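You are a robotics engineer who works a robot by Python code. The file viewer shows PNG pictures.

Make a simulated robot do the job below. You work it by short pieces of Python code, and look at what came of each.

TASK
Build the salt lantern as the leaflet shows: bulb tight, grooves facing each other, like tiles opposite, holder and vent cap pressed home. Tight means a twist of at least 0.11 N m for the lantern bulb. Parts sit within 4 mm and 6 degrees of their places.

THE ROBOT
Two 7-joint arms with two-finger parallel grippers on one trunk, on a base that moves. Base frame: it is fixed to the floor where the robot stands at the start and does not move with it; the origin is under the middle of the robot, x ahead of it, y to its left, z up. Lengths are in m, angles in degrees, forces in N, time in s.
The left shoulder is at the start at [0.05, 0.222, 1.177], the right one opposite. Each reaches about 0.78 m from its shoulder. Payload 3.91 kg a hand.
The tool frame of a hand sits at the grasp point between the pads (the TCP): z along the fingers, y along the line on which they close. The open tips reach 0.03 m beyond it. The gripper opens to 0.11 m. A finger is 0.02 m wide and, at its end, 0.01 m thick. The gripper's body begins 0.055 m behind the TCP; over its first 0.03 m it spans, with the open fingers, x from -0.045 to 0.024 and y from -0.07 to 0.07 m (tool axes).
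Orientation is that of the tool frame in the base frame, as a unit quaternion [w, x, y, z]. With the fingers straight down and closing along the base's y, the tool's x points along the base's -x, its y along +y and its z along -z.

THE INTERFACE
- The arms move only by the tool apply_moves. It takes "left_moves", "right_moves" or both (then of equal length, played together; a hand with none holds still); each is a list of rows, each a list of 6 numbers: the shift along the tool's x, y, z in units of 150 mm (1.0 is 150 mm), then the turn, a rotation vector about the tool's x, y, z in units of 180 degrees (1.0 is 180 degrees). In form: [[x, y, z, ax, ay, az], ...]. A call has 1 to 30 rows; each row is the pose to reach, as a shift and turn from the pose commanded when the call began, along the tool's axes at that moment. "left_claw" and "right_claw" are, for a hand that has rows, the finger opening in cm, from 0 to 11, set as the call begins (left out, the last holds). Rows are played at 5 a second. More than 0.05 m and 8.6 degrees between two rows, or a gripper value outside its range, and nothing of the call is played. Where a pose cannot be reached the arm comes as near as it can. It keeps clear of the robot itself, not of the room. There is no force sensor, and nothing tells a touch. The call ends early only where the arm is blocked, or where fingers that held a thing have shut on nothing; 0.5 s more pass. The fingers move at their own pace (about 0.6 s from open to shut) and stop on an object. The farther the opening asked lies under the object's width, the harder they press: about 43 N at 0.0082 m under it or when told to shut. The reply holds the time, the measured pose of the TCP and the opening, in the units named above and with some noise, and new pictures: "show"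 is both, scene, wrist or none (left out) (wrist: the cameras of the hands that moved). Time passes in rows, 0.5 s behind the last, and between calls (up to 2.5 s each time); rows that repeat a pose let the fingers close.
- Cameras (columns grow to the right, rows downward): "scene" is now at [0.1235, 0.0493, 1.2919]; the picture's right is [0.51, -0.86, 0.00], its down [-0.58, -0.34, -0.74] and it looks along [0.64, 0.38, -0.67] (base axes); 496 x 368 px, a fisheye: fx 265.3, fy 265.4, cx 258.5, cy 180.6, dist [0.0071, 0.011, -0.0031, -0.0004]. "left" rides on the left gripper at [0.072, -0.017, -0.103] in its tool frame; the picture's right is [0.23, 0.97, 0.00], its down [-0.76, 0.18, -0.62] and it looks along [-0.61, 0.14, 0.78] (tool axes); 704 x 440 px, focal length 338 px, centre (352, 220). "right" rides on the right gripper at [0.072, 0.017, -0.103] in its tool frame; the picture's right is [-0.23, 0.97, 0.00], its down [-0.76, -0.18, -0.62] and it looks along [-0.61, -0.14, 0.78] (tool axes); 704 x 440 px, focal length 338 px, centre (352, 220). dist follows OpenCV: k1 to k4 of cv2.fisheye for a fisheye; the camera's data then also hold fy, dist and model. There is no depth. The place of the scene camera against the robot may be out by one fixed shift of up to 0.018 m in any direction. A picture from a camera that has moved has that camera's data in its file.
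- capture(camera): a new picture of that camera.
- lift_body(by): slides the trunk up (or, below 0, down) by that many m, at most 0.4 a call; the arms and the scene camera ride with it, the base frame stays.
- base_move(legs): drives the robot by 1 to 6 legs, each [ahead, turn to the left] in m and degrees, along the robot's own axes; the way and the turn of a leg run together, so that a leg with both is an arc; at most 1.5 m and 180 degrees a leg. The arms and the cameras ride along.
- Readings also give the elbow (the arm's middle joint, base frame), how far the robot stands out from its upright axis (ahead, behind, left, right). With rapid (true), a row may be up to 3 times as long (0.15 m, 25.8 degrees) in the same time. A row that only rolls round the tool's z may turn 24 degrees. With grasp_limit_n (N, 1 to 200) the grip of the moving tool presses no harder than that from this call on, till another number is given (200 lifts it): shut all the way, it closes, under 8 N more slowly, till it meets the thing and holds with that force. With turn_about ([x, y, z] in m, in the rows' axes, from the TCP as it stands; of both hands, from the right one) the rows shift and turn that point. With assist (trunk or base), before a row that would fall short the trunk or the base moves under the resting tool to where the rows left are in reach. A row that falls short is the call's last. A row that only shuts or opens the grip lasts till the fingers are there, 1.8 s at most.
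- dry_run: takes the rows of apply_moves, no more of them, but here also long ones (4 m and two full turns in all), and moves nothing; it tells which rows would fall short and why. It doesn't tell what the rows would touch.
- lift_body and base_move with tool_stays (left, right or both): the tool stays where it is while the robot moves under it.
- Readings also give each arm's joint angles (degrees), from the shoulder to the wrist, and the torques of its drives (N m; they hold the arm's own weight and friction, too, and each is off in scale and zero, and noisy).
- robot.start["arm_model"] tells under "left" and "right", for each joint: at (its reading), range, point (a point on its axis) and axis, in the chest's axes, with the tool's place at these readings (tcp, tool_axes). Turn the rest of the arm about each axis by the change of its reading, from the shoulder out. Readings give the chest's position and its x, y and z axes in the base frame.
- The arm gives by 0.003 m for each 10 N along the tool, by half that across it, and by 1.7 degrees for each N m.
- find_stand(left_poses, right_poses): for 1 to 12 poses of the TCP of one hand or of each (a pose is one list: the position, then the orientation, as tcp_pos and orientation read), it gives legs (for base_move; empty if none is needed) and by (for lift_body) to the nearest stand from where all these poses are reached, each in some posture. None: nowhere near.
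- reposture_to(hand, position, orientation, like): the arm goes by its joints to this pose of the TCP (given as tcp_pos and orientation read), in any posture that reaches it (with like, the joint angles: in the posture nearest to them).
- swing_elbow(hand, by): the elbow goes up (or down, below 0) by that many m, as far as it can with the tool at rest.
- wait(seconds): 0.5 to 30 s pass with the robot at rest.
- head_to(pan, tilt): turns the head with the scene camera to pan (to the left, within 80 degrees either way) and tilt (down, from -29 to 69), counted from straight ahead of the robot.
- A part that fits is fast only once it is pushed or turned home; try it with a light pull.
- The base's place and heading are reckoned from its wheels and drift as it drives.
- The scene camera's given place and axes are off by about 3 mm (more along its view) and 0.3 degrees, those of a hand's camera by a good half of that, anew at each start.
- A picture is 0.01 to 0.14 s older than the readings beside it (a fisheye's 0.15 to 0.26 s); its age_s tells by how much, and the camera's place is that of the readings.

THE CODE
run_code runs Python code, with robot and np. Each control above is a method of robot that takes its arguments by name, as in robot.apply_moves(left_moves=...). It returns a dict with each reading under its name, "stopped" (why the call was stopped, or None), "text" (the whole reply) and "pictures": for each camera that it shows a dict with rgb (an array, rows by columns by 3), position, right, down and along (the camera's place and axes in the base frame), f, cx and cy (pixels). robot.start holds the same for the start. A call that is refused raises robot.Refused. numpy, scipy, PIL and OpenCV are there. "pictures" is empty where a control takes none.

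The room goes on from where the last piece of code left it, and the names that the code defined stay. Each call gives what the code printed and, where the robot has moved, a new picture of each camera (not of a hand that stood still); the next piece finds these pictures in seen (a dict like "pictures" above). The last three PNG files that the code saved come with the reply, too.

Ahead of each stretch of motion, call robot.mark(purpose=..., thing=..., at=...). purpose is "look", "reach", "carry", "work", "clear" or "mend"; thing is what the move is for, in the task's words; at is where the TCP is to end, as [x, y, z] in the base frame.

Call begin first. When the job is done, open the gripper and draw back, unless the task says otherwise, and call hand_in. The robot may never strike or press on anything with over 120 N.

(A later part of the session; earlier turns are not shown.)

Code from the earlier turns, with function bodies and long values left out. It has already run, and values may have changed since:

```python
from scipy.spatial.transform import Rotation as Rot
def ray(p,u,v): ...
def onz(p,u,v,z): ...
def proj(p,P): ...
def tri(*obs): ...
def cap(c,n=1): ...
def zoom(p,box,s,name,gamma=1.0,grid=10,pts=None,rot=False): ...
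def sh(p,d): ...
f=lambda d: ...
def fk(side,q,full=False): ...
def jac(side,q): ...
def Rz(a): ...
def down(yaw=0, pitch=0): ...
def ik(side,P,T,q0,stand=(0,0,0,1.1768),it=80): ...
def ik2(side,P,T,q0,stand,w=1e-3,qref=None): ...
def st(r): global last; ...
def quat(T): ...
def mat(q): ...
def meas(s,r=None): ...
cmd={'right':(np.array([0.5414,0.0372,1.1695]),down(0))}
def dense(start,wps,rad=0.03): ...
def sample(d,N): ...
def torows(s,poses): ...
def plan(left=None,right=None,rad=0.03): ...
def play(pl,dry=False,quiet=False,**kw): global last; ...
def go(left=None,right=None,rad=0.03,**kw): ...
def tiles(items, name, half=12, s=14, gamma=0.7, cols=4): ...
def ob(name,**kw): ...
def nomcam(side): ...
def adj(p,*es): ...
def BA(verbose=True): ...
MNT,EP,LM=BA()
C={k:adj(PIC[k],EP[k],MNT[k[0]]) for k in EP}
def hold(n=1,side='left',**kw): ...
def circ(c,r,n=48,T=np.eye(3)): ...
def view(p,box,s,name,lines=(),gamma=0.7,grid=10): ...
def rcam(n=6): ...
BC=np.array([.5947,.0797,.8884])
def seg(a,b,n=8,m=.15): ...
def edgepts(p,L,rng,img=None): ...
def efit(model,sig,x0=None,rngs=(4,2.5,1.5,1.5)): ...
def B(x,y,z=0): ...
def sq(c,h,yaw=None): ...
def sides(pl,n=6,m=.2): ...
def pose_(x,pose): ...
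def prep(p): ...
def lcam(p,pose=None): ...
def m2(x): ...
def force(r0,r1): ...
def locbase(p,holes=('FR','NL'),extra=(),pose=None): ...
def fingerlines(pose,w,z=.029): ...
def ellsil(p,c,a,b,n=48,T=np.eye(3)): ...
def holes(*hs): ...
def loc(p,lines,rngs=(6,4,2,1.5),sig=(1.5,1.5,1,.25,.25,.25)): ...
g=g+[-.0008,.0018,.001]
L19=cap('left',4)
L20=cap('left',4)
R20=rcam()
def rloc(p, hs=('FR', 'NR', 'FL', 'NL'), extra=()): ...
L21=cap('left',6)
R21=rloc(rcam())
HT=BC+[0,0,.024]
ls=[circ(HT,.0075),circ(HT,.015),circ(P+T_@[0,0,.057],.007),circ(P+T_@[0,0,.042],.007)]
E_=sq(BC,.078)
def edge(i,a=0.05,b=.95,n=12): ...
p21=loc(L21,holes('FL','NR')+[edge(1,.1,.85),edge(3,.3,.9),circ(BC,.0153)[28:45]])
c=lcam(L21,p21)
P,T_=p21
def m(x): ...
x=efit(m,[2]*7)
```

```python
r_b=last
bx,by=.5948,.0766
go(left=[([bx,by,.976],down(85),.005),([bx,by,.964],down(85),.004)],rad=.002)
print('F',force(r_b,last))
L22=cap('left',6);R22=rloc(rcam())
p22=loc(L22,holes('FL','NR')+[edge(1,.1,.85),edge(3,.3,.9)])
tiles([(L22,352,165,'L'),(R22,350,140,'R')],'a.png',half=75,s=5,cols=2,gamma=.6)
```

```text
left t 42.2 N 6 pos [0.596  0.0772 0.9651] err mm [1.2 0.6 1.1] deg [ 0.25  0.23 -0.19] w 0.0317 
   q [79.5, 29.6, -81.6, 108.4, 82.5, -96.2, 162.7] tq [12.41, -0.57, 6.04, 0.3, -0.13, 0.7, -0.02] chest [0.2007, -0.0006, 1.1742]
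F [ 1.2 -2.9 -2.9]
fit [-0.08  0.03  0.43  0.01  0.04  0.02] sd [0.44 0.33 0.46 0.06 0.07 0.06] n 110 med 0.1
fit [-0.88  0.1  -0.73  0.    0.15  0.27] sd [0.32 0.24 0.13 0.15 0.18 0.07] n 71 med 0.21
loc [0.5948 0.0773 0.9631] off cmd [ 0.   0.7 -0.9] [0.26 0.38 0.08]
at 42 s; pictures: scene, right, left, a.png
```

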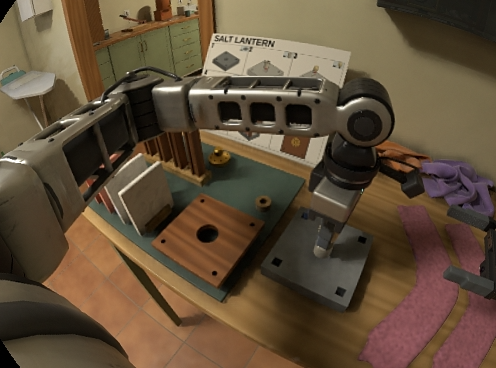

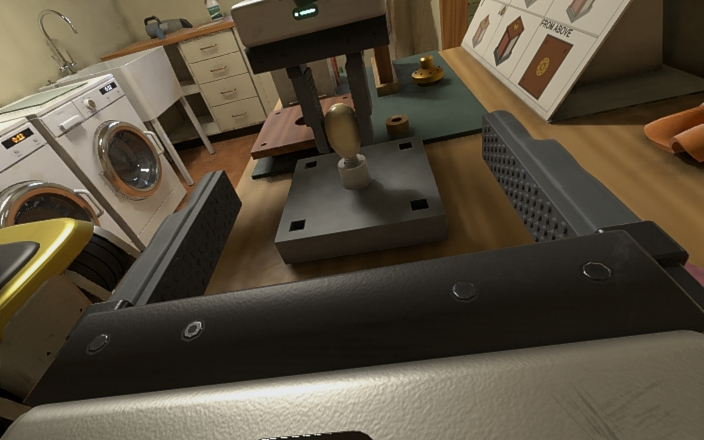

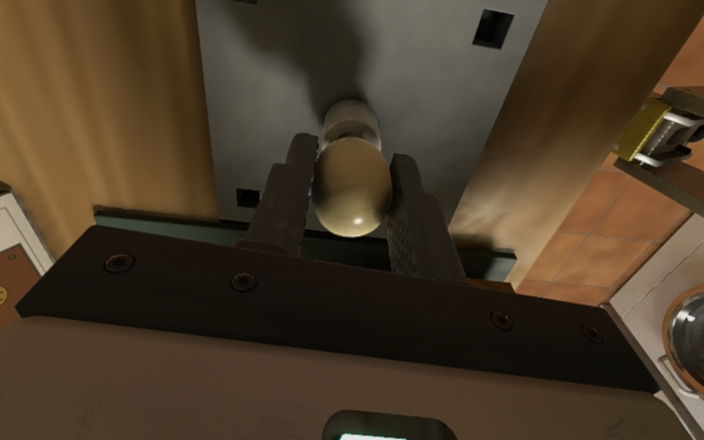

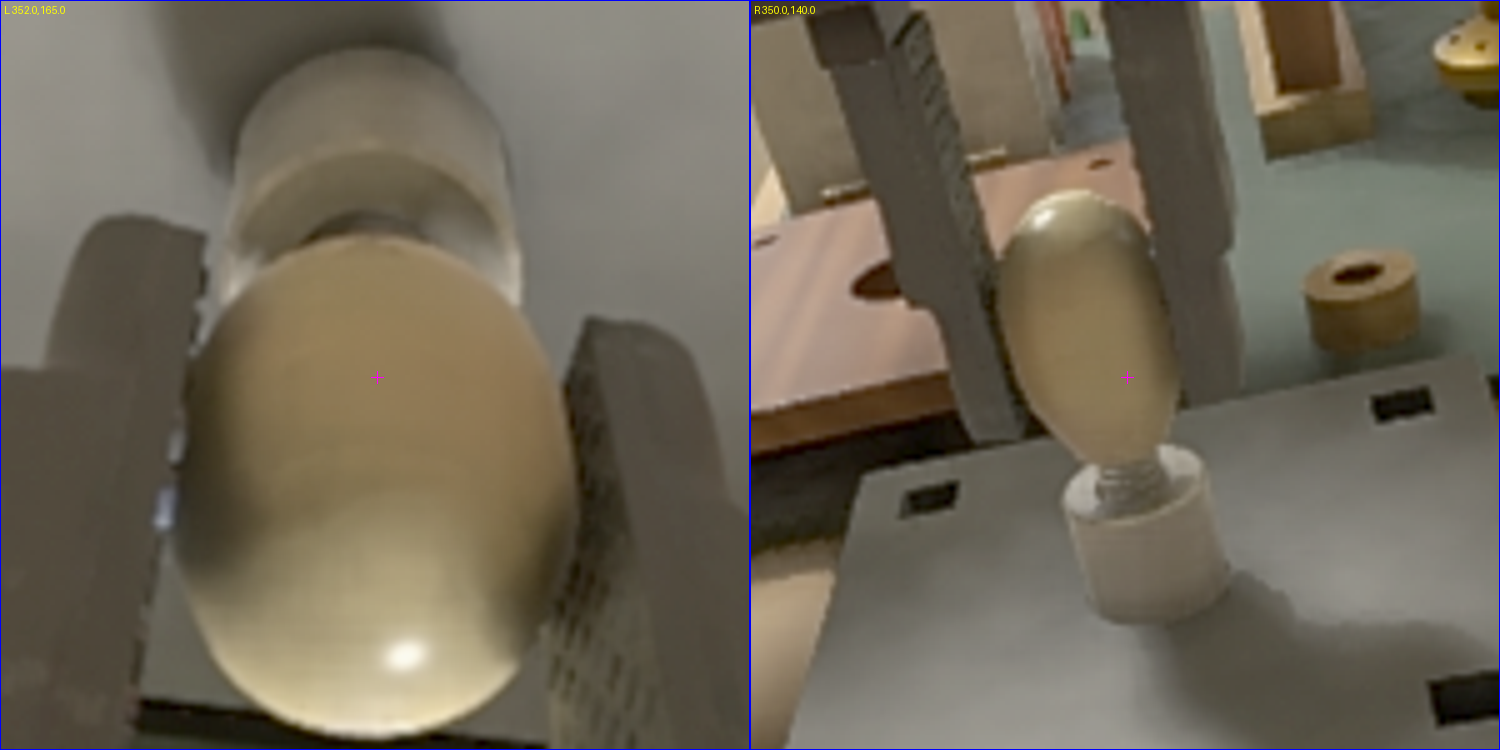

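```python
eb=np.array([-.0022,.0003,0]);AX=cmd['left'][0]+down(85)@eb;print(AX)
def screw(y0,y1,z0,z1,step=18,**kw):
    n=int(np.ceil(abs(y1-y0)/step));ps=[]
    for t in np.arange(1,n+1)/n:
        T=down(y0+(y1-y0)*t);P=AX-T@eb;P[2]=z0+(z1-z0)*t;ps.append((P,T))
    return play({'left':ps},**kw)
robot.mark(purpose='work',thing='bulb',at=[.595,.079,.955])
try:
    screw(85,-5,.9615,.960,step=15)
except robot.Refused as e: print(e)
print('F',force(r_b,last))
L23=cap('left',6);R23=rloc(rcam())
p23=loc(L23,holes('FL','NR','NL','FR'))
tiles([(L23,352,165,'L'),(R23,350,140,'R')],'a.png',half=75,s=5,cols=2,gamma=.6)
```

```text
[0.5947 0.0788 0.964 ]
row 1 steps farther than a row can; nothing moved
F [ 1.2 -2.9 -2.9]
fit [-0.06 -0.    0.44  0.02  0.04  0.03] sd [0.44 0.33 0.46 0.06 0.07 0.06] n 110 med 0.1
fit [-1.59 -0.24 -1.36  0.3  -0.18  0.13] sd [0.48 0.52 0.29 0.38 0.29 0.11] n 48 med 0.19
loc [0.5941 0.077  0.9624] off cmd [-0.7  0.4 -1.6] [ 0.55  0.06 -0.06]
at 42 s; pictures: scene, a.png
```

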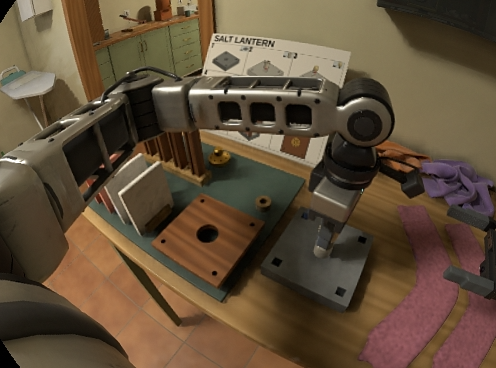

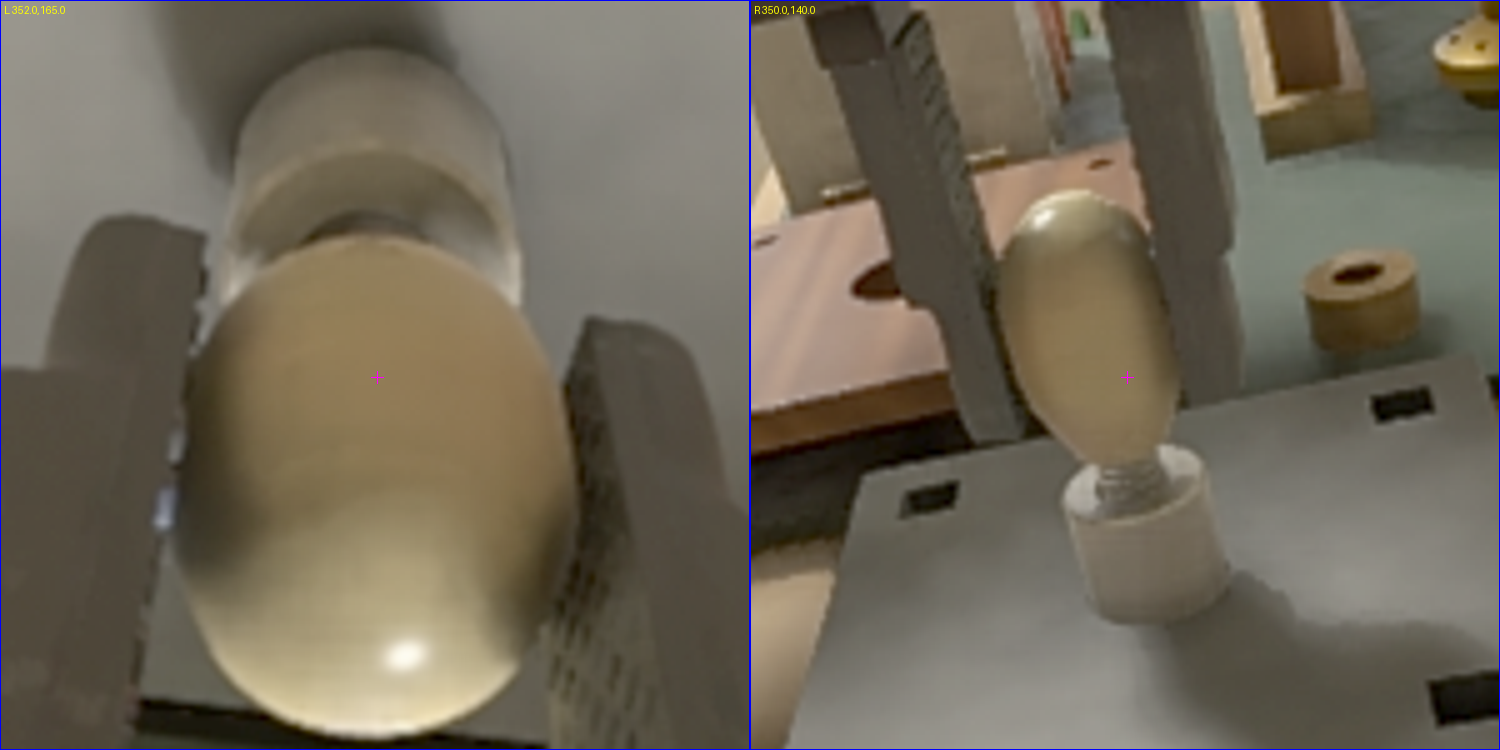

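```python
yaw=85
def screw(dy,dz=0,step=15,**kw):
    global yaw,last
    n=int(np.ceil(abs(dy)/step));rows=([[0,0,dz/.15,0,0,0]] if dz else [])+[[0,0,dz/.15,0,0,dy*(i+1)/n/180] for i in range(n)]
    r=robot.apply_moves(left_moves=rows,turn_about=eb.tolist(),**kw);last=r
    P,T=cmd['left'];yaw-=dy;T2=down(yaw);cmd['left']=(P+T@eb-T2@eb-[0,0,dz],T2)
    P,T=meas('left')
    print('stop',r['stopped'],'yaw',yaw,'t',r['time_s'],'pos',P,'err',((P-cmd['left'][0])*1000).round(1),np.degrees(Rot.from_matrix(T@T2.T).as_rotvec()).round(2),'w',r['left_grip_width'],'\n  q',r['left_joint angles'],'tq',r['left_joint torques'],'F',force(r_b,r))
try: screw(90,.003)
except robot.Refused as e:
    print(e);screw(90,.003,step=8.4)
L23=cap('left',6);R23=rloc(rcam())
p23=loc(L23,holes('FL','NR','NL','FR'))
tiles([(L23,352,165,'L'),(R23,350,140,'R')],'a.png',half=75,s=5,cols=2,gamma=.6)
```

```text
stop None yaw -5 t 43.9 pos [0.5926 0.0798 0.963 ] err [0.1 1.1 2. ] [0.46 0.09 0.3 ] w 0.0317 
  q [82.2, 30.4, -85.2, 109.1, 84.1, -93.5, 73.7] tq [10.29, -0.44, 4.69, 1.11, 0.14, 1.09, -0.01] F [-1.2 -2.9 -7.3]
fit [-0.37 -0.01  0.75  0.01  0.    0.06] sd [0.44 0.33 0.47 0.07 0.07 0.06] n 110 med 0.1
fit [ 0.11  0.58 -0.3  -0.62 -0.17  0.66] sd [0.37 0.47 0.26 0.27 0.26 0.11] n 53 med 0.23
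loc [0.5924 0.0804 0.9614] off cmd [-0.1  1.7  0.4] [-0.16 -0.07  0.96]
at 44 s; pictures: scene, right, left, a.png
```

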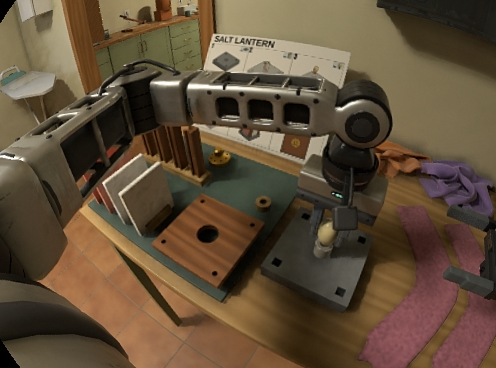

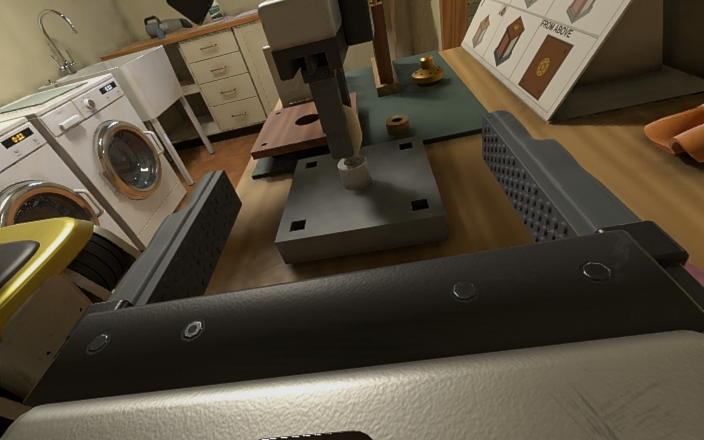

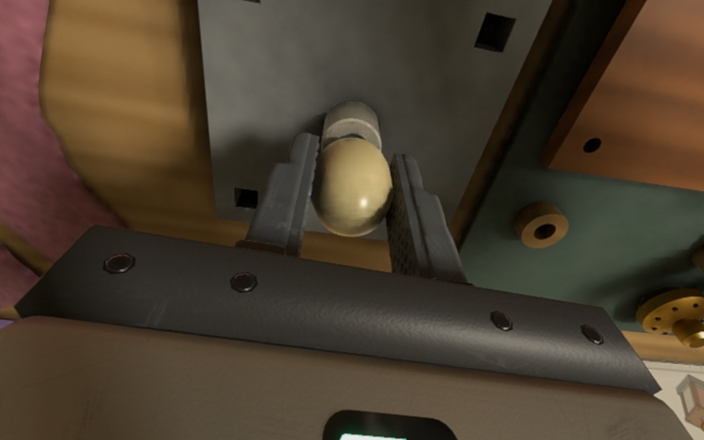

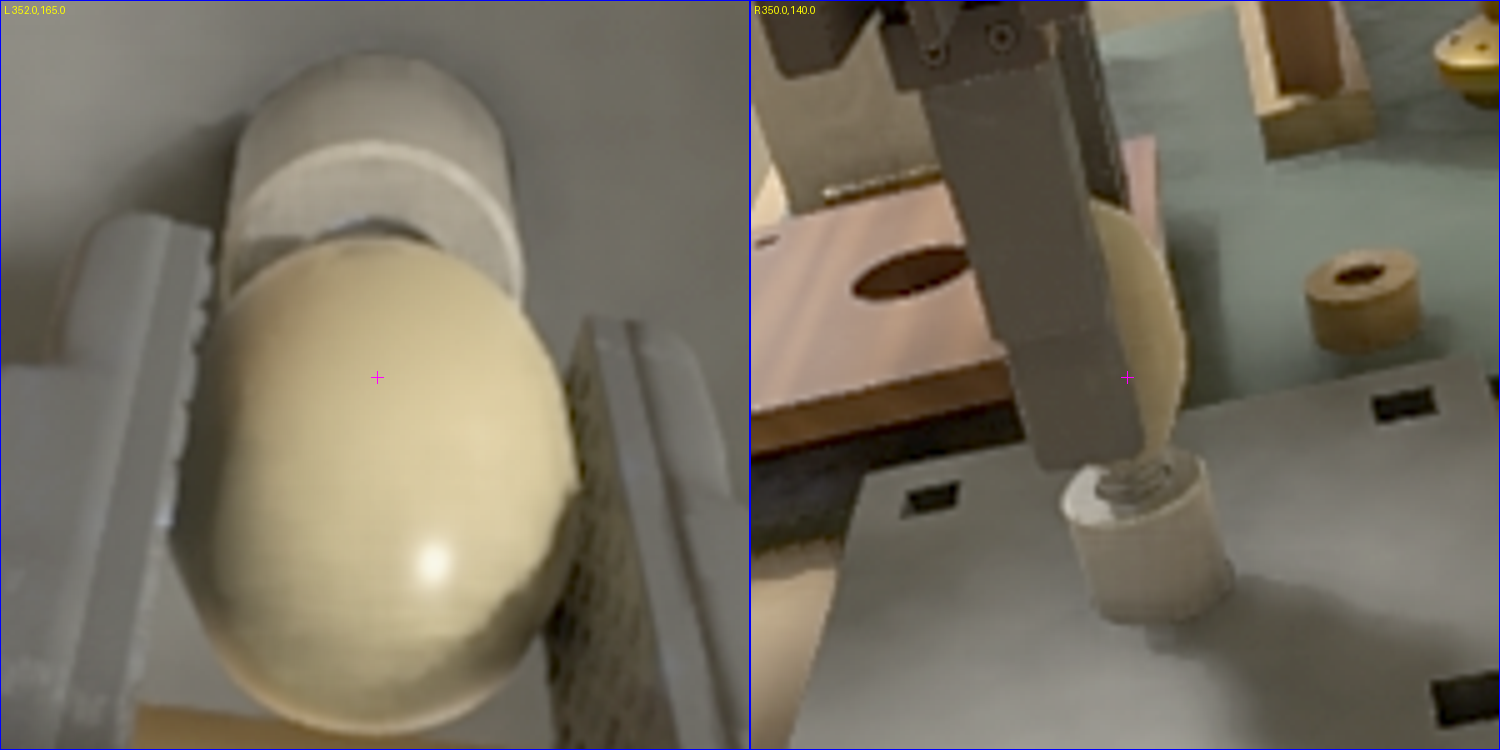

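```python
def vis(p,lines,pose=None,box=(285,420)):
    # keep the model lines that the fingers and the gripper's body do not hide
    c=lcam(p,pose or meas('left'));out=[]
    for l in lines:
        uv=proj(c,l);u,v=uv.T
        ok=(v>5)&(v<222+(u-90)*.15-6)&(u>5)&(u<698)&~((v>95)&(u>box[0]-np.maximum(v-135,0)*.45)&(u<box[1]+np.maximum(v-155,0)*.4))
        if ok.sum()>=3: out.append(np.array(l)[ok])
    return out
ALLB=holes('FL','NR','NL','FR')+[edge(i) for i in range(4)]
p23=loc(L23,vis(L23,ALLB))
screw(120,.0012,grasp_limit_n=12)
L24=cap('left',4);p24=loc(L24,vis(L24,ALLB))
if abs(last['left_joint torques'][6])<.09:
    screw(60,.0008)
    L25=cap('left',4);p25=loc(L25,vis(L25,ALLB))
R25=rloc(rcam())
tiles([(R23,350,140,'R'),(R25,350,140,'R')],'a.png',half=75,s=5,cols=2,gamma=.6)
```

```text
fit [ 0.5  -0.4   0.35 -0.13  0.12  0.83] sd [0.26 0.31 0.12 0.17 0.16 0.07] n 60 med 0.21
loc [0.5928 0.0794 0.9621] off cmd [0.3 0.7 1.1] [0.33 0.21 1.13]
stop None yaw -125 t 46.3 pos [0.5955 0.0805 0.9632] err [-0.2 -0.3  3.4] [ 0.15 -0.05 -0.08] w 0.0321 
  q [85.4, 30.8, -88.7, 108.9, 85.9, -90.5, -46.9] tq [11.75, 0.45, 4.89, 0.6, -0.08, 0.27, -0.04] F [-0.4  0.2 -4.2]
fit [-0.1  -0.3  -0.97  0.03 -0.03  0.49] sd [0.3  0.27 0.12 0.17 0.18 0.07] n 70 med 0.23
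loc [0.5951 0.0802 0.9609] off cmd [-0.6 -0.6  1.1] [ 0.19 -0.07  0.42]
stop None yaw -185 t 47.6 pos [0.5972 0.079  0.9617] err [0.3 0.1 2.7] [0.12 0.22 0.3 ] w 0.0321 
  q [86.1, 30.6, -89.6, 108.4, 86.4, -89.7, -106.9] tq [11.4, -0.06, 4.63, 0.33, -0.31, 0.69, 0.0] F [ 1.2 -1.7 -6.4]
fit [-0.88 -0.02 -0.11 -0.01 -0.09  1.18] sd [0.26 0.29 0.14 0.17 0.17 0.07] n 60 med 0.21
loc [0.596  0.079  0.9603] off cmd [-0.9  0.1  1.3] [0.12 0.14 1.48]
fit [-0.47 -0.1   1.05  0.01  0.01  0.04] sd [0.44 0.33 0.49 0.07 0.07 0.06] n 110 med 0.1
at 48 s; pictures: scene, right, left, a.png
```

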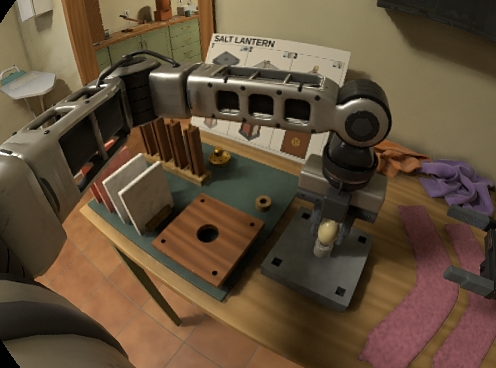

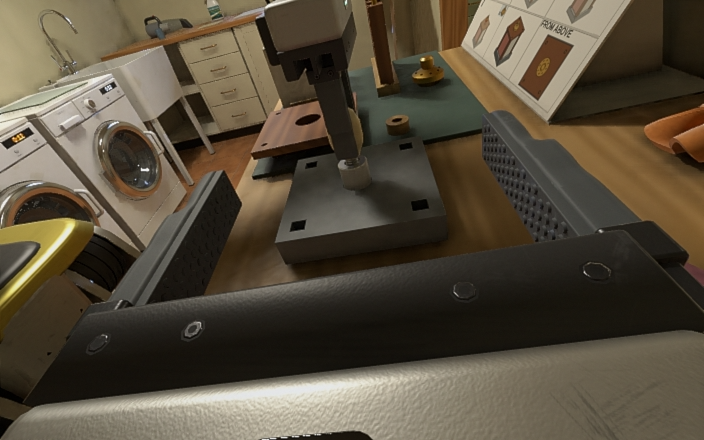

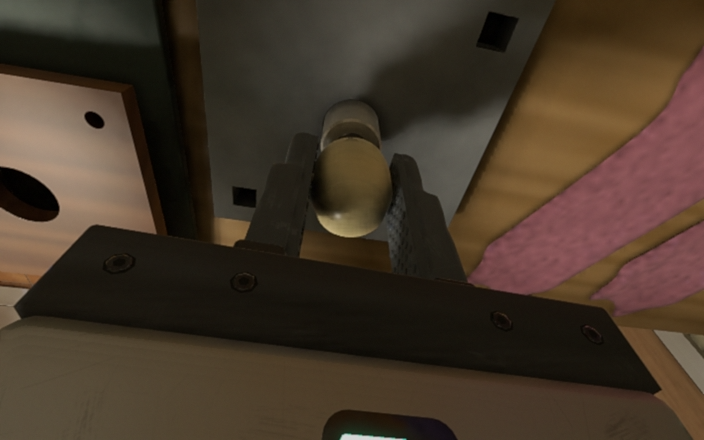

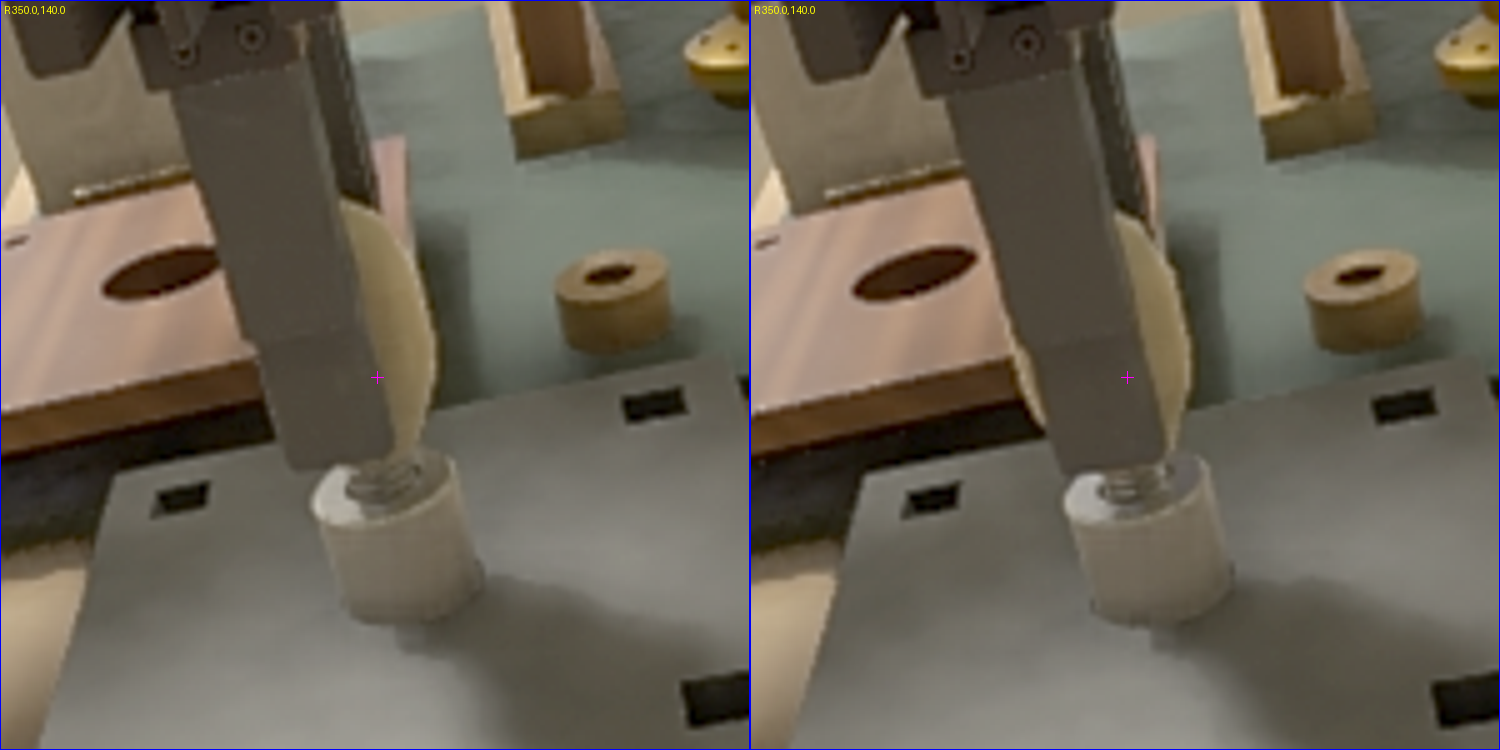

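```python
screw(58,.0005)
L26=cap('left',4);p26=loc(L26,vis(L26,ALLB))
R26=rloc(rcam())
tiles([(R22,350,140,'R'),(R26,350,140,'R')],'a.png',half=60,s=6,cols=2,gamma=.6)
```

```text
stop None yaw -243 t 48.9 pos [0.5963 0.0784 0.9615] err [0.3 1.4 3. ] [0.41 0.02 0.07] w 0.0321 
  q [87.0, 30.0, -90.7, 108.4, 86.8, -89.1, -164.5] tq [10.95, -0.76, 4.77, 0.3, -0.09, 0.82, -0.04] F [ 1.1 -3.5 -7.4]
fit [-0.41 -0.92 -0.26 -0.08  0.18  1.04] sd [0.34 0.3  0.1  0.19 0.21 0.09] n 72 med 0.12
loc [0.5956 0.0775 0.9599] off cmd [-0.4  0.5  1.4] [0.33 0.2  1.11]
fit [-0.11 -0.04  0.82  0.02  0.04  0.08] sd [0.46 0.34 0.49 0.07 0.07 0.06] n 110 med 0.1
at 49 s; pictures: scene, left, a.png
```

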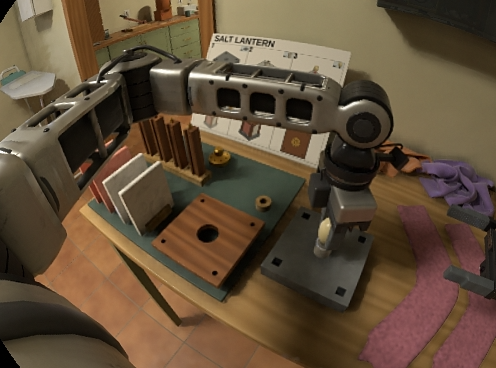

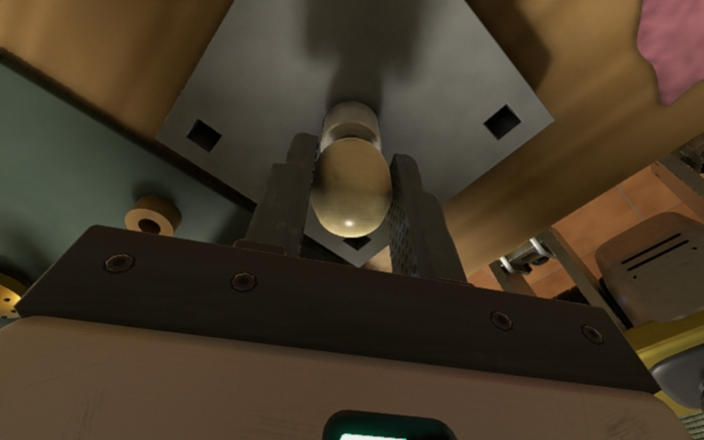

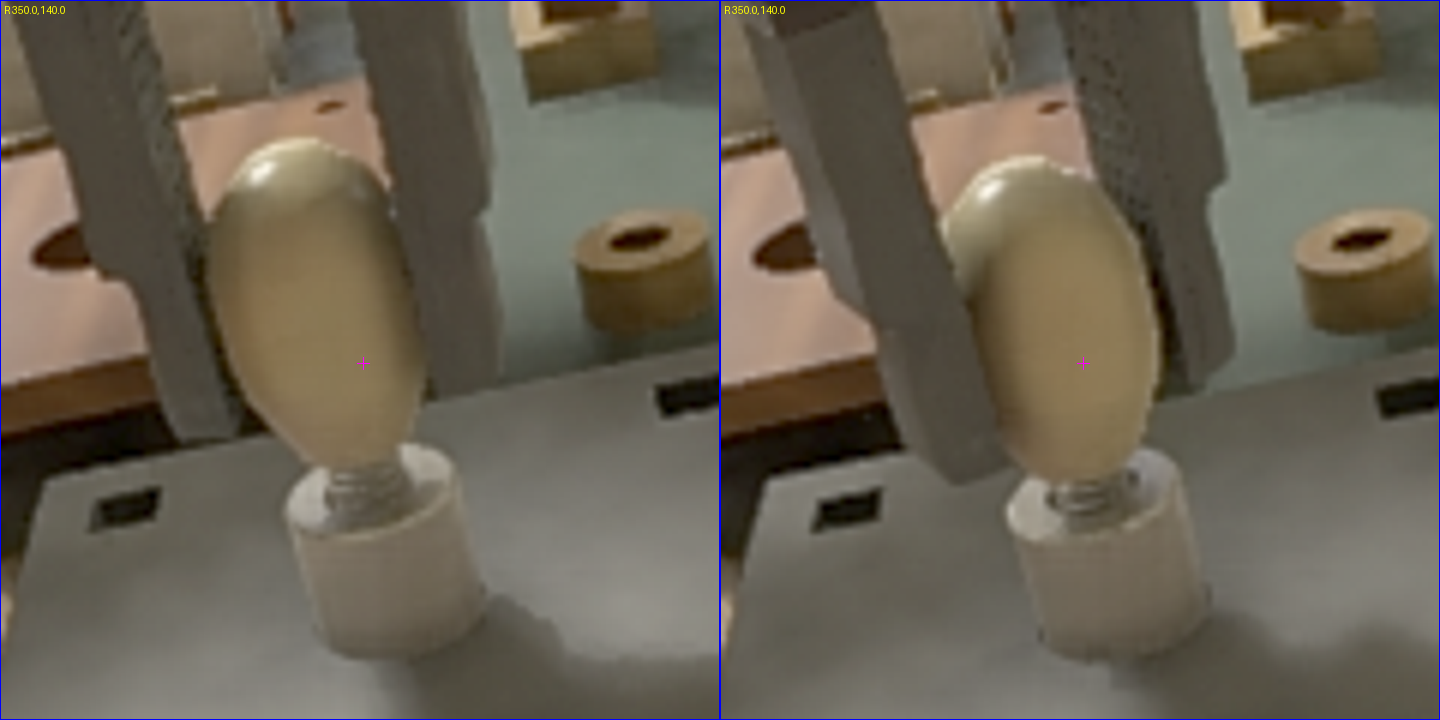

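```python
play({'left':[(np.array([.595,.0794,.9595]),cmd['left'][1])]*2},left_claw=5)
assert last['left_grip_width']>.04
eb=np.zeros(3)
try: screw(-328,0,step=23.5)
except robot.Refused as e:
    print(e);screw(-164,0,step=23.5);screw(-164,0,step=23.5)
hold(1,left_claw=0,grasp_limit_n=12)
L27=cap('left',4);p27=loc(L27,vis(L27,ALLB))
```

```text
left t 49.5 N 2 pos [0.5947 0.0794 0.9601] err mm [-0.3  0.   0.6] deg [0.06 0.1  0.17] w 0.05 
   q [86.6, 30.8, -90.7, 109.0, 86.7, -88.7, -164.6] tq [13.74, -0.07, 5.99, 0.59, -0.1, -0.04, 0.07] chest [0.2011, 0.0006, 1.1733]
stop None yaw 85 t 52.9 pos [0.5955 0.0798 0.9596] err [0.5 0.4 0.1] [-0.16  0.01 -0.03] w 0.05 
  q [79.7, 30.3, -82.5, 108.9, 82.3, -94.9, 162.7] tq [12.99, 0.27, 6.3, 0.66, -0.02, -0.01, 0.07] F [-0.7  0.3  0. ]
left t 54.4 N 1 pos [0.5954 0.0798 0.9597] err mm [0.4 0.4 0.2] deg [0.   0.   0.22] w 0.0319 
   q [79.7, 30.3, -82.5, 108.9, 82.4, -94.9, 162.9] tq [13.09, 0.42, 6.11, 0.55, -0.03, 0.04, 0.03] chest [0.2012, 0.0007, 1.1729]
fit [-0.35 -1.13  0.01 -0.1   0.1   0.11] sd [0.3  0.25 0.14 0.17 0.18 0.07] n 60 med 0.3
loc [0.5947 0.0787 0.9584] off cmd [-0.3 -0.7 -1.1] [-0.1   0.1   0.33]
at 54 s; pictures: scene, right, left
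```

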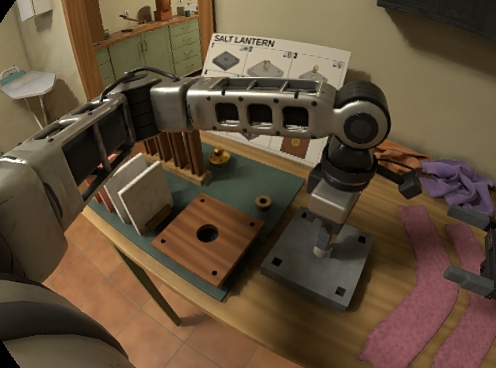

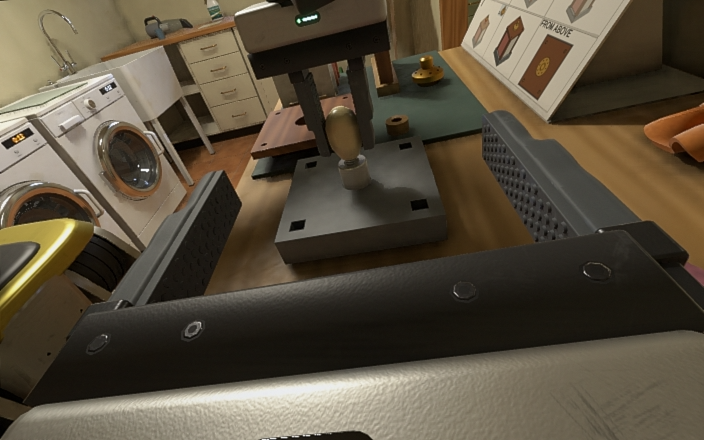

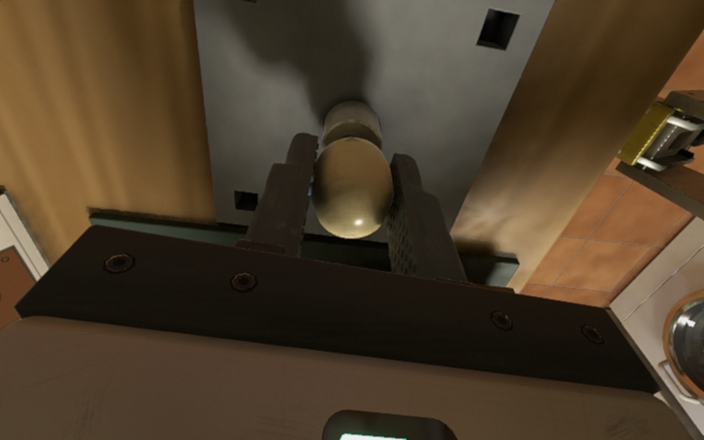

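```python
for i in range(6):
    screw(54,.002 if i==0 else .0006,step=18)
    Lx=cap('left',3);px=loc(Lx,vis(Lx,ALLB))
    if abs(last['left_joint torques'][6])>.085: break
R28=rloc(rcam())
tiles([(R26,350,140,'R'),(R28,350,140,'R')],'a.png',half=60,s=6,cols=2,gamma=.6)
```

```text
stop None yaw 31 t 55.6 pos [0.5959 0.0796 0.9591] err [0.9 0.2 1.6] [0.02 0.36 0.43] w 0.0319 
  q [81.6, 30.5, -84.8, 108.8, 83.7, -93.2, 109.2] tq [12.36, 0.16, 4.86, 0.46, -0.15, 0.22, 0.01] F [-0.  -0.2 -3.5]
fit [-1.2  -0.3   0.19 -0.17  0.    1.66] sd [0.3  0.33 0.11 0.2  0.19 0.09] n 71 med 0.11
loc [0.5944 0.0793 0.958 ] off cmd [-0.6 -0.1  0.5] [-0.15  0.36  2.09]
stop None yaw -23 t 56.8 pos [0.594  0.0802 0.9578] err [-1.   0.8  0.9] [0.07 0.34 0.04] w 0.0319 
  q [82.7, 30.6, -86.3, 108.9, 84.2, -92.2, 55.0] tq [11.97, -0.12, 4.8, 0.26, -0.04, 0.08, -0.03] F [ 0.1 -0.7 -4.5]
fit [ 0.65 -0.8   1.03  0.12 -0.13  0.53] sd [0.22 0.29 0.12 0.17 0.14 0.06] n 67 med 0.2
loc [0.5944 0.0794 0.9575] off cmd [-0.6  0.   0.6] [0.18 0.21 0.57]
stop None yaw -77 t 58.1 pos [0.5943 0.0802 0.9573] err [-0.7  0.8  1. ] [ 0.32  0.04 -0.02] w 0.0319 
  q [84.6, 30.7, -88.2, 109.1, 85.2, -90.8, 1.3] tq [11.66, -0.54, 4.8, 1.03, 0.13, 0.23, -0.04] F [-1.7 -1.3 -4.2]
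fit [ 0.54 -1.    1.06 -0.04 -0.17  0.44] sd [0.32 0.27 0.11 0.18 0.19 0.08] n 70 med 0.21
loc [0.5945 0.0792 0.9571] off cmd [-0.5 -0.2  0.8] [ 0.28 -0.13  0.43]
stop None yaw -131 t 59.4 pos [0.5948 0.0795 0.9579] err [-0.2  0.1  2.2] [ 0.15 -0.06  0.03] w 0.0319 
  q [85.3, 30.7, -89.5, 108.8, 85.7, -89.6, -52.9] tq [10.79, 0.73, 4.41, 0.1, -0.16, 0.25, -0.04] F [ 0.7  0.3 -7.1]
fit [ 0.28 -0.26 -0.04 -0.    0.09  0.4 ] sd [0.3  0.26 0.11 0.17 0.19 0.08] n 68 med 0.27
loc [0.5948 0.0792 0.9566] off cmd [-0.2 -0.2  0.9] [0.15 0.03 0.43]
stop None yaw -185 t 60.6 pos [0.5952 0.0795 0.9574] err [0.2 0.1 2.3] [ 0.24  0.33 -0.16] w 0.0319 
  q [86.1, 30.6, -90.6, 108.5, 86.3, -88.8, -107.1] tq [11.25, 0.78, 5.03, 0.0, -0.1, 0.19, -0.04] F [ 0.9  0.3 -5.6]
fit [ 0.1  -0.29  0.02 -0.   -0.1   0.47] sd [0.21 0.27 0.12 0.16 0.15 0.06] n 61 med 0.21
loc [0.595  0.0792 0.9561] off cmd [ 0.  -0.2  1. ] [0.24 0.23 0.31]
stop None yaw -239 t 61.8 pos [0.595  0.0791 0.9562] err [ 0.  -0.3  1.7] [0.   0.   0.02] w 0.0319 
  q [87.0, 30.7, -91.7, 108.8, 86.6, -87.9, -160.8] tq [11.93, 0.74, 4.88, 0.33, -0.32, 0.18, -0.02] F [ 0.5  0.8 -4.3]
fit [ 0.15  0.42  0.63 -0.16  0.14  0.46] sd [0.3  0.31 0.1  0.2  0.19 0.09] n 69 med 0.09
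loc [0.5948 0.0795 0.9555] off cmd [-0.2  0.1  1. ] [-0.16  0.14  0.48]
fit [-0.03 -0.3   0.76  0.03  0.05  0.08] sd [0.47 0.34 0.49 0.07 0.07 0.06] n 110 med 0.1
at 62 s; pictures: scene, left, a.png
```

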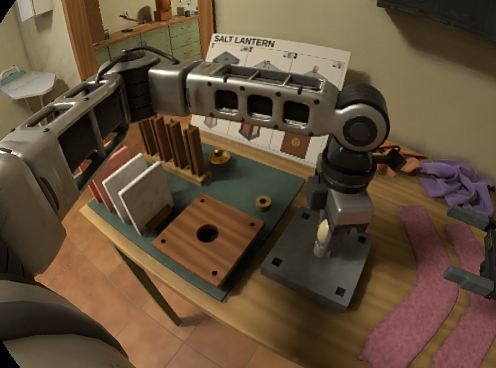

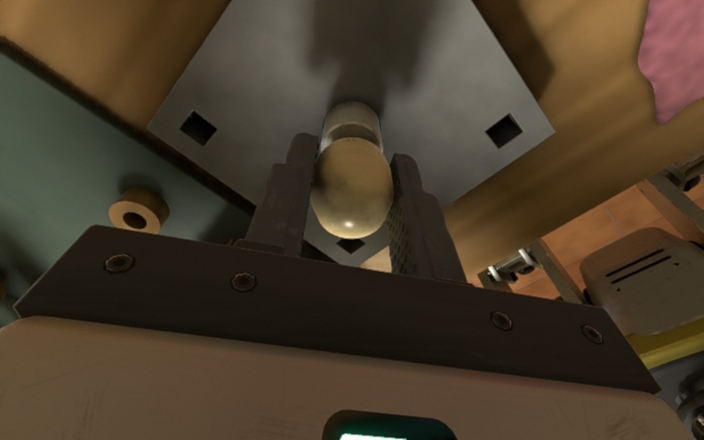

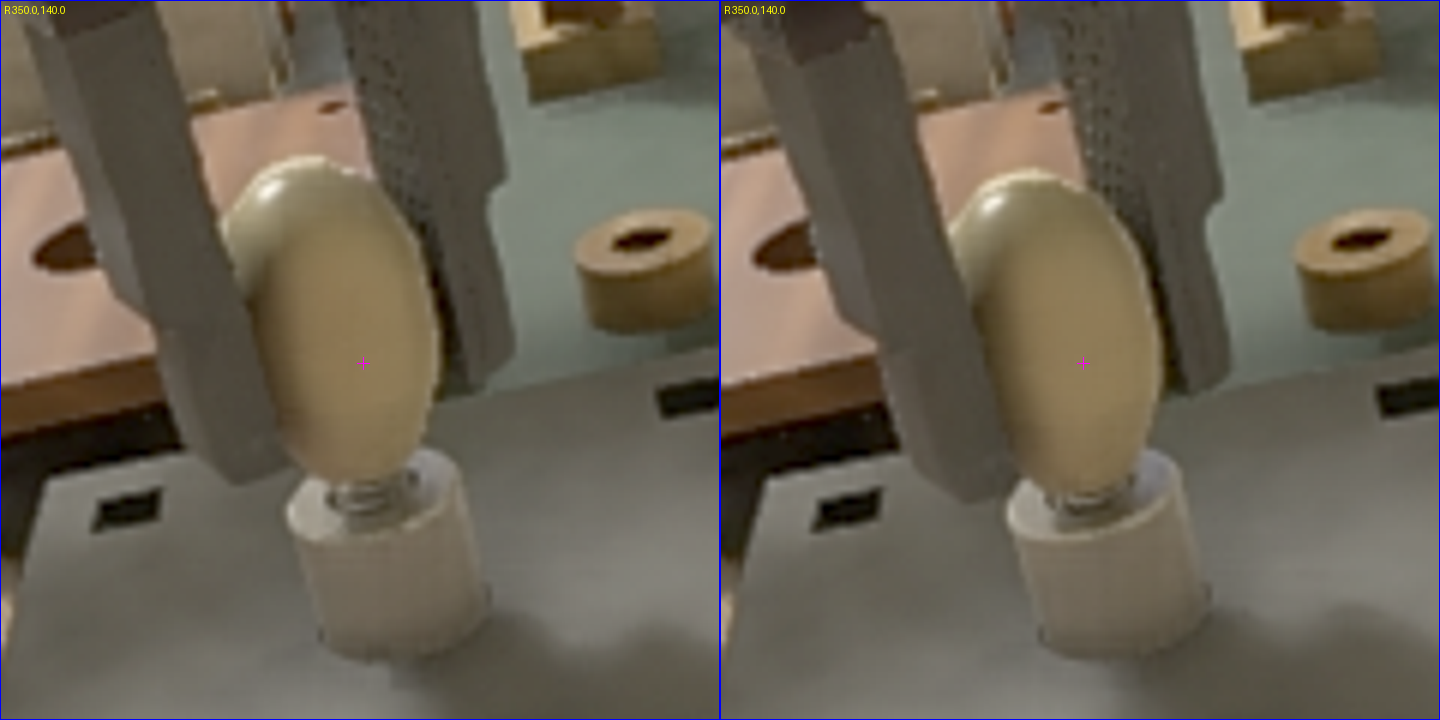

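```python
def regrip():
    hold(1,left_claw=5)
    assert last['left_grip_width']>.04
    screw(yaw-85,0,step=23.5)
    hold(1,left_claw=0,grasp_limit_n=12)
regrip()
Lx=cap('left',3);px=loc(Lx,vis(Lx,ALLB))
for i in range(4):
    screw(81,.0018 if i==0 else .0007,step=20.3)
    Lx=cap('left',3);px=loc(Lx,vis(Lx,ALLB))
    if abs(last['left_joint torques'][6])>.085: break
R29=rloc(rcam())
tiles([(R28,350,140,'R'),(R29,350,140,'R')],'a.png',half=60,s=6,cols=2,gamma=.6)
```

```text
left t 62.3 N 1 pos [0.5954 0.0795 0.9553] err mm [0.4 0.1 0.8] deg [0.   0.   0.02] w 0.0499 
   q [86.9, 30.7, -91.8, 108.8, 86.3, -87.7, -160.8] tq [13.06, 0.59, 6.07, 0.71, -0.1, 0.06, 0.06] chest [0.2018, -0.0001, 1.1734]
stop None yaw 85 t 65.6 pos [0.5944 0.0798 0.9551] err [-0.6  0.4  0.6] [0.08 0.08 0.38] w 0.0499 
  q [79.3, 30.4, -83.3, 109.0, 81.8, -94.2, 163.0] tq [12.79, 0.04, 6.47, 0.94, 0.04, -0.05, 0.02] F [-1.5 -0.1  0.3]
left t 67.1 N 1 pos [0.5942 0.0805 0.9535] err mm [-0.8  1.1 -1. ] deg [-0.08  0.08  0.06] w 0.0322 
   q [79.2, 30.6, -83.2, 109.1, 81.7, -94.0, 162.7] tq [12.48, 1.46, 5.86, 1.16, 0.11, -0.39, -0.01] chest [0.2027, 0.0, 1.1743]
fit [ 0.38 -1.38  0.44 -0.03  0.06  0.09] sd [0.28 0.23 0.13 0.16 0.17 0.07] n 60 med 0.3
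loc [0.5943 0.0791 0.9526] off cmd [-0.7 -0.3 -1.9] [-0.11  0.15  0.15]
stop None yaw 4 t 68.5 pos [0.5948 0.0792 0.954 ] err [-0.2 -0.2  1.3] [0.34 0.01 0.01] w 0.0322 
  q [81.9, 30.4, -86.2, 108.8, 83.3, -92.3, 82.0] tq [12.83, -0.69, 5.65, 0.22, -0.17, 0.49, -0.05] F [ 1.2 -2.5 -2.8]
fit [-0.38  0.55 -0.82 -0.08  0.11  1.03] sd [0.22 0.26 0.11 0.16 0.15 0.07] n 66 med 0.2
loc [0.5941 0.0798 0.9519] off cmd [-0.9  0.4 -0.8] [0.27 0.13 1.05]
stop None yaw -77 t 69.9 pos [0.5948 0.08   0.9528] err [-0.2  0.6  0.8] [ 0.07  0.09 -0.18] w 0.0322 
  q [83.2, 30.7, -88.0, 108.7, 84.1, -90.6, 0.7] tq [12.89, -0.58, 5.41, 0.1, -0.08, 0.44, -0.02] F [ 1.2 -2.1 -3. ]
fit [ 0.54 -0.5  -0.18  0.06  0.03  0.38] sd [0.27 0.25 0.11 0.17 0.17 0.08] n 70 med 0.23
loc [0.595  0.0795 0.9513] off cmd [ 0.   0.1 -0.7] [0.13 0.12 0.21]
stop None yaw -158 t 71.4 pos [0.5946 0.0791 0.9513] err [-0.4 -0.3  0. ] [-0.02  0.11 -0.1 ] w 0.0321 
  q [85.8, 30.8, -90.7, 108.8, 85.8, -88.5, -80.0] tq [11.71, 0.45, 5.47, 0.34, -0.07, 0.19, -0.01] F [ 0.2 -0.1 -3.9]
fit [-0.07  0.39  0.73 -0.2  -0.11  0.28] sd [0.28 0.31 0.11 0.2  0.2  0.08] n 71 med 0.2
loc [0.5942 0.0795 0.9507] off cmd [-0.8  0.1 -0.6] [-0.22  0.    0.18]
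stop None yaw -239 t 72.7 pos [0.5947 0.0796 0.9505] err [-0.3  0.2 -0.1] [0.11 0.2  0.08] w 0.0321 
  q [86.4, 30.6, -91.9, 108.7, 85.9, -87.7, -160.6] tq [12.15, 0.03, 5.65, 0.37, 0.07, 0.11, 0.03] F [-0.1 -0.6 -2.8]
fit [ 0.23  0.11  0.74 -0.16  0.09  0.57] sd [0.27 0.29 0.09 0.2  0.18 0.09] n 68 med 0.1
loc [0.5946 0.0797 0.9499] off cmd [-0.4  0.3 -0.7] [-0.05  0.29  0.65]
fit [-0.17 -0.13  0.51  0.03  0.05  0.03] sd [0.44 0.33 0.47 0.07 0.07 0.06] n 110 med 0.1
at 73 s; pictures: scene, left, a.png
```

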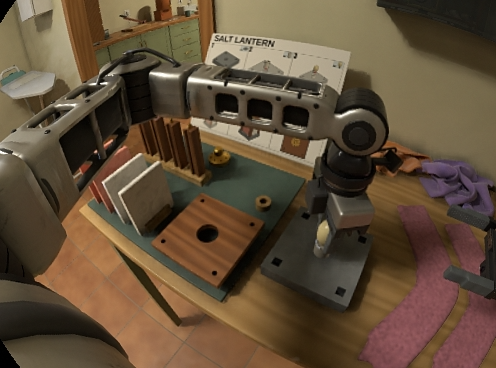

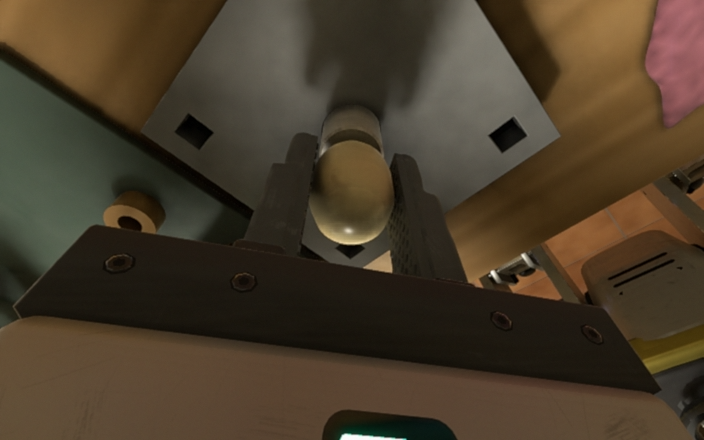

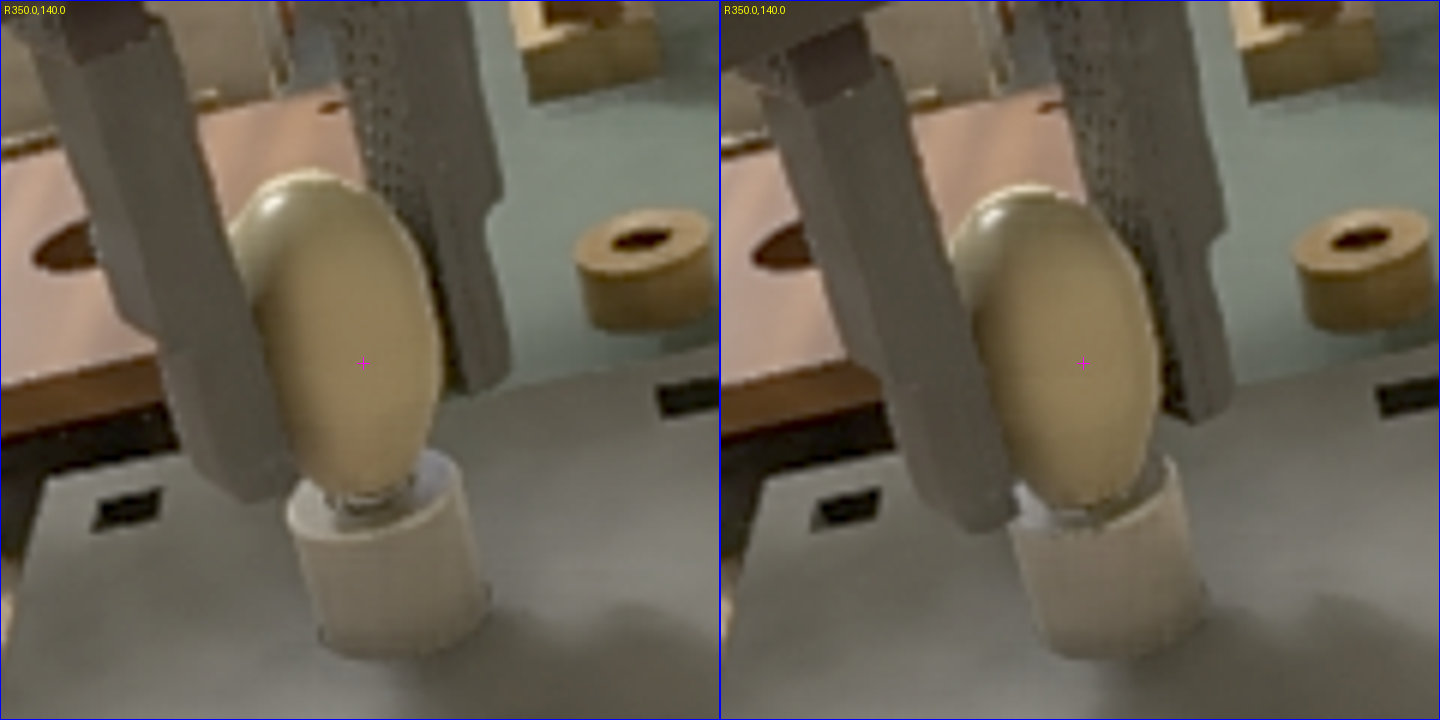

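```python
hold(1,left_claw=5)
assert last['left_grip_width']>.04
screw(yaw-85,-.002,step=23.5)
hold(1,left_claw=0,grasp_limit_n=12)
Lx=cap('left',3);px=loc(Lx,vis(Lx,ALLB))
for i in range(6):
    screw(60 if i==0 else 36,.001 if i==0 else .0003,step=18)
    Lx=cap('left',3);px=loc(Lx,vis(Lx,ALLB))
    if abs(last['left_joint torques'][6])>.085: break
R30=rloc(rcam())
tiles([(R29,350,140,'R'),(R30,350,140,'R')],'a.png',half=60,s=6,cols=2,gamma=.6)
```

```text
left t 73.3 N 1 pos [0.5946 0.0787 0.9508] err mm [-0.4 -0.7  0.2] deg [ 0.21  0.14 -0.08] w 0.0501 
   q [86.3, 30.5, -92.0, 108.7, 85.8, -87.6, -160.7] tq [12.92, 0.71, 6.5, 0.12, -0.03, 0.03, 0.09] chest [0.2024, 0.0, 1.1729]
stop None yaw 85 t 76.7 pos [0.5962 0.0799 0.9517] err [ 1.2  0.5 -0.9] [-0.15  0.17  0.06] w 0.0501 
  q [79.0, 30.4, -83.1, 108.7, 81.5, -94.2, 162.5] tq [12.67, 0.84, 6.14, 0.58, 0.03, -0.09, 0.04] F [-0.9  1.4 -0.4]
left t 78.3 N 1 pos [0.5959 0.08   0.9516] err mm [ 0.9  0.6 -1. ] deg [-0.15  0.17  0.22] w 0.0324 
   q [79.0, 30.4, -83.1, 108.7, 81.6, -94.2, 162.6] tq [13.3, 0.72, 6.19, 0.82, -0.12, 0.06, 0.04] chest [0.2024, 0.0001, 1.1732]
fit [-0.65 -0.83  1.1   0.    0.07  0.17] sd [0.27 0.21 0.12 0.14 0.17 0.06] n 61 med 0.32
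loc [0.595  0.0792 0.9514] off cmd [-0.  -0.2 -1.2] [-0.15  0.24  0.39]
stop None yaw 25 t 79.7 pos [0.5961 0.0793 0.9521] err [ 1.1 -0.1  0.5] [-0.05  0.22 -0.18] w 0.0322 
  q [80.8, 30.5, -85.3, 108.6, 82.8, -92.5, 102.5] tq [12.86, -0.32, 5.21, 0.29, -0.21, 0.43, -0.05] F [ 0.9 -1.5 -3. ]
fit [-1.34  0.4   0.03 -0.12  0.08  0.77] sd [0.26 0.28 0.1  0.19 0.18 0.08] n 71 med 0.19
loc [0.5945 0.0797 0.9508] off cmd [-0.5  0.3 -0.8] [-0.17  0.31  0.6 ]
stop None yaw -11 t 80.7 pos [0.5961 0.0795 0.9518] err [1.1 0.1 0.5] [0.16 0.45 0.45] w 0.0322 
  q [82.5, 30.5, -87.4, 108.6, 83.8, -91.2, 67.2] tq [13.28, -0.67, 6.41, 0.78, -0.19, 0.36, -0.06] F [-0.1 -2.1 -0.1]
fit [-1.52  0.22  0.1  -0.06 -0.16  0.4 ] sd [0.15 0.28 0.12 0.17 0.14 0.05] n 54 med 0.2
loc [0.5943 0.0797 0.9506] off cmd [-0.7  0.3 -0.7] [0.09 0.29 0.85]
stop None yaw -47 t 81.7 pos [0.5951 0.0811 0.9509] err [ 0.1  1.7 -0.1] [-0.11  0.05  0.33] w 0.0318 
  q [82.7, 30.7, -87.7, 108.8, 83.7, -90.7, 31.2] tq [12.71, 0.53, 5.18, 0.96, -0.08, 0.12, -0.14] F [-1.4  1.1 -1.4]
fit [-0.05 -1.79  0.81  0.09 -0.14  0.82] sd [0.27 0.28 0.1  0.18 0.19 0.08] n 71 med 0.2
loc [0.5948 0.0793 0.9504] off cmd [-0.2 -0.1 -0.6] [-0.02 -0.09  1.15]
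fit [-0.08 -0.18  0.79  0.01  0.04  0.05] sd [0.44 0.33 0.48 0.07 0.07 0.06] n 110 med 0.1
at 82 s; pictures: scene, right, left, a.png
```

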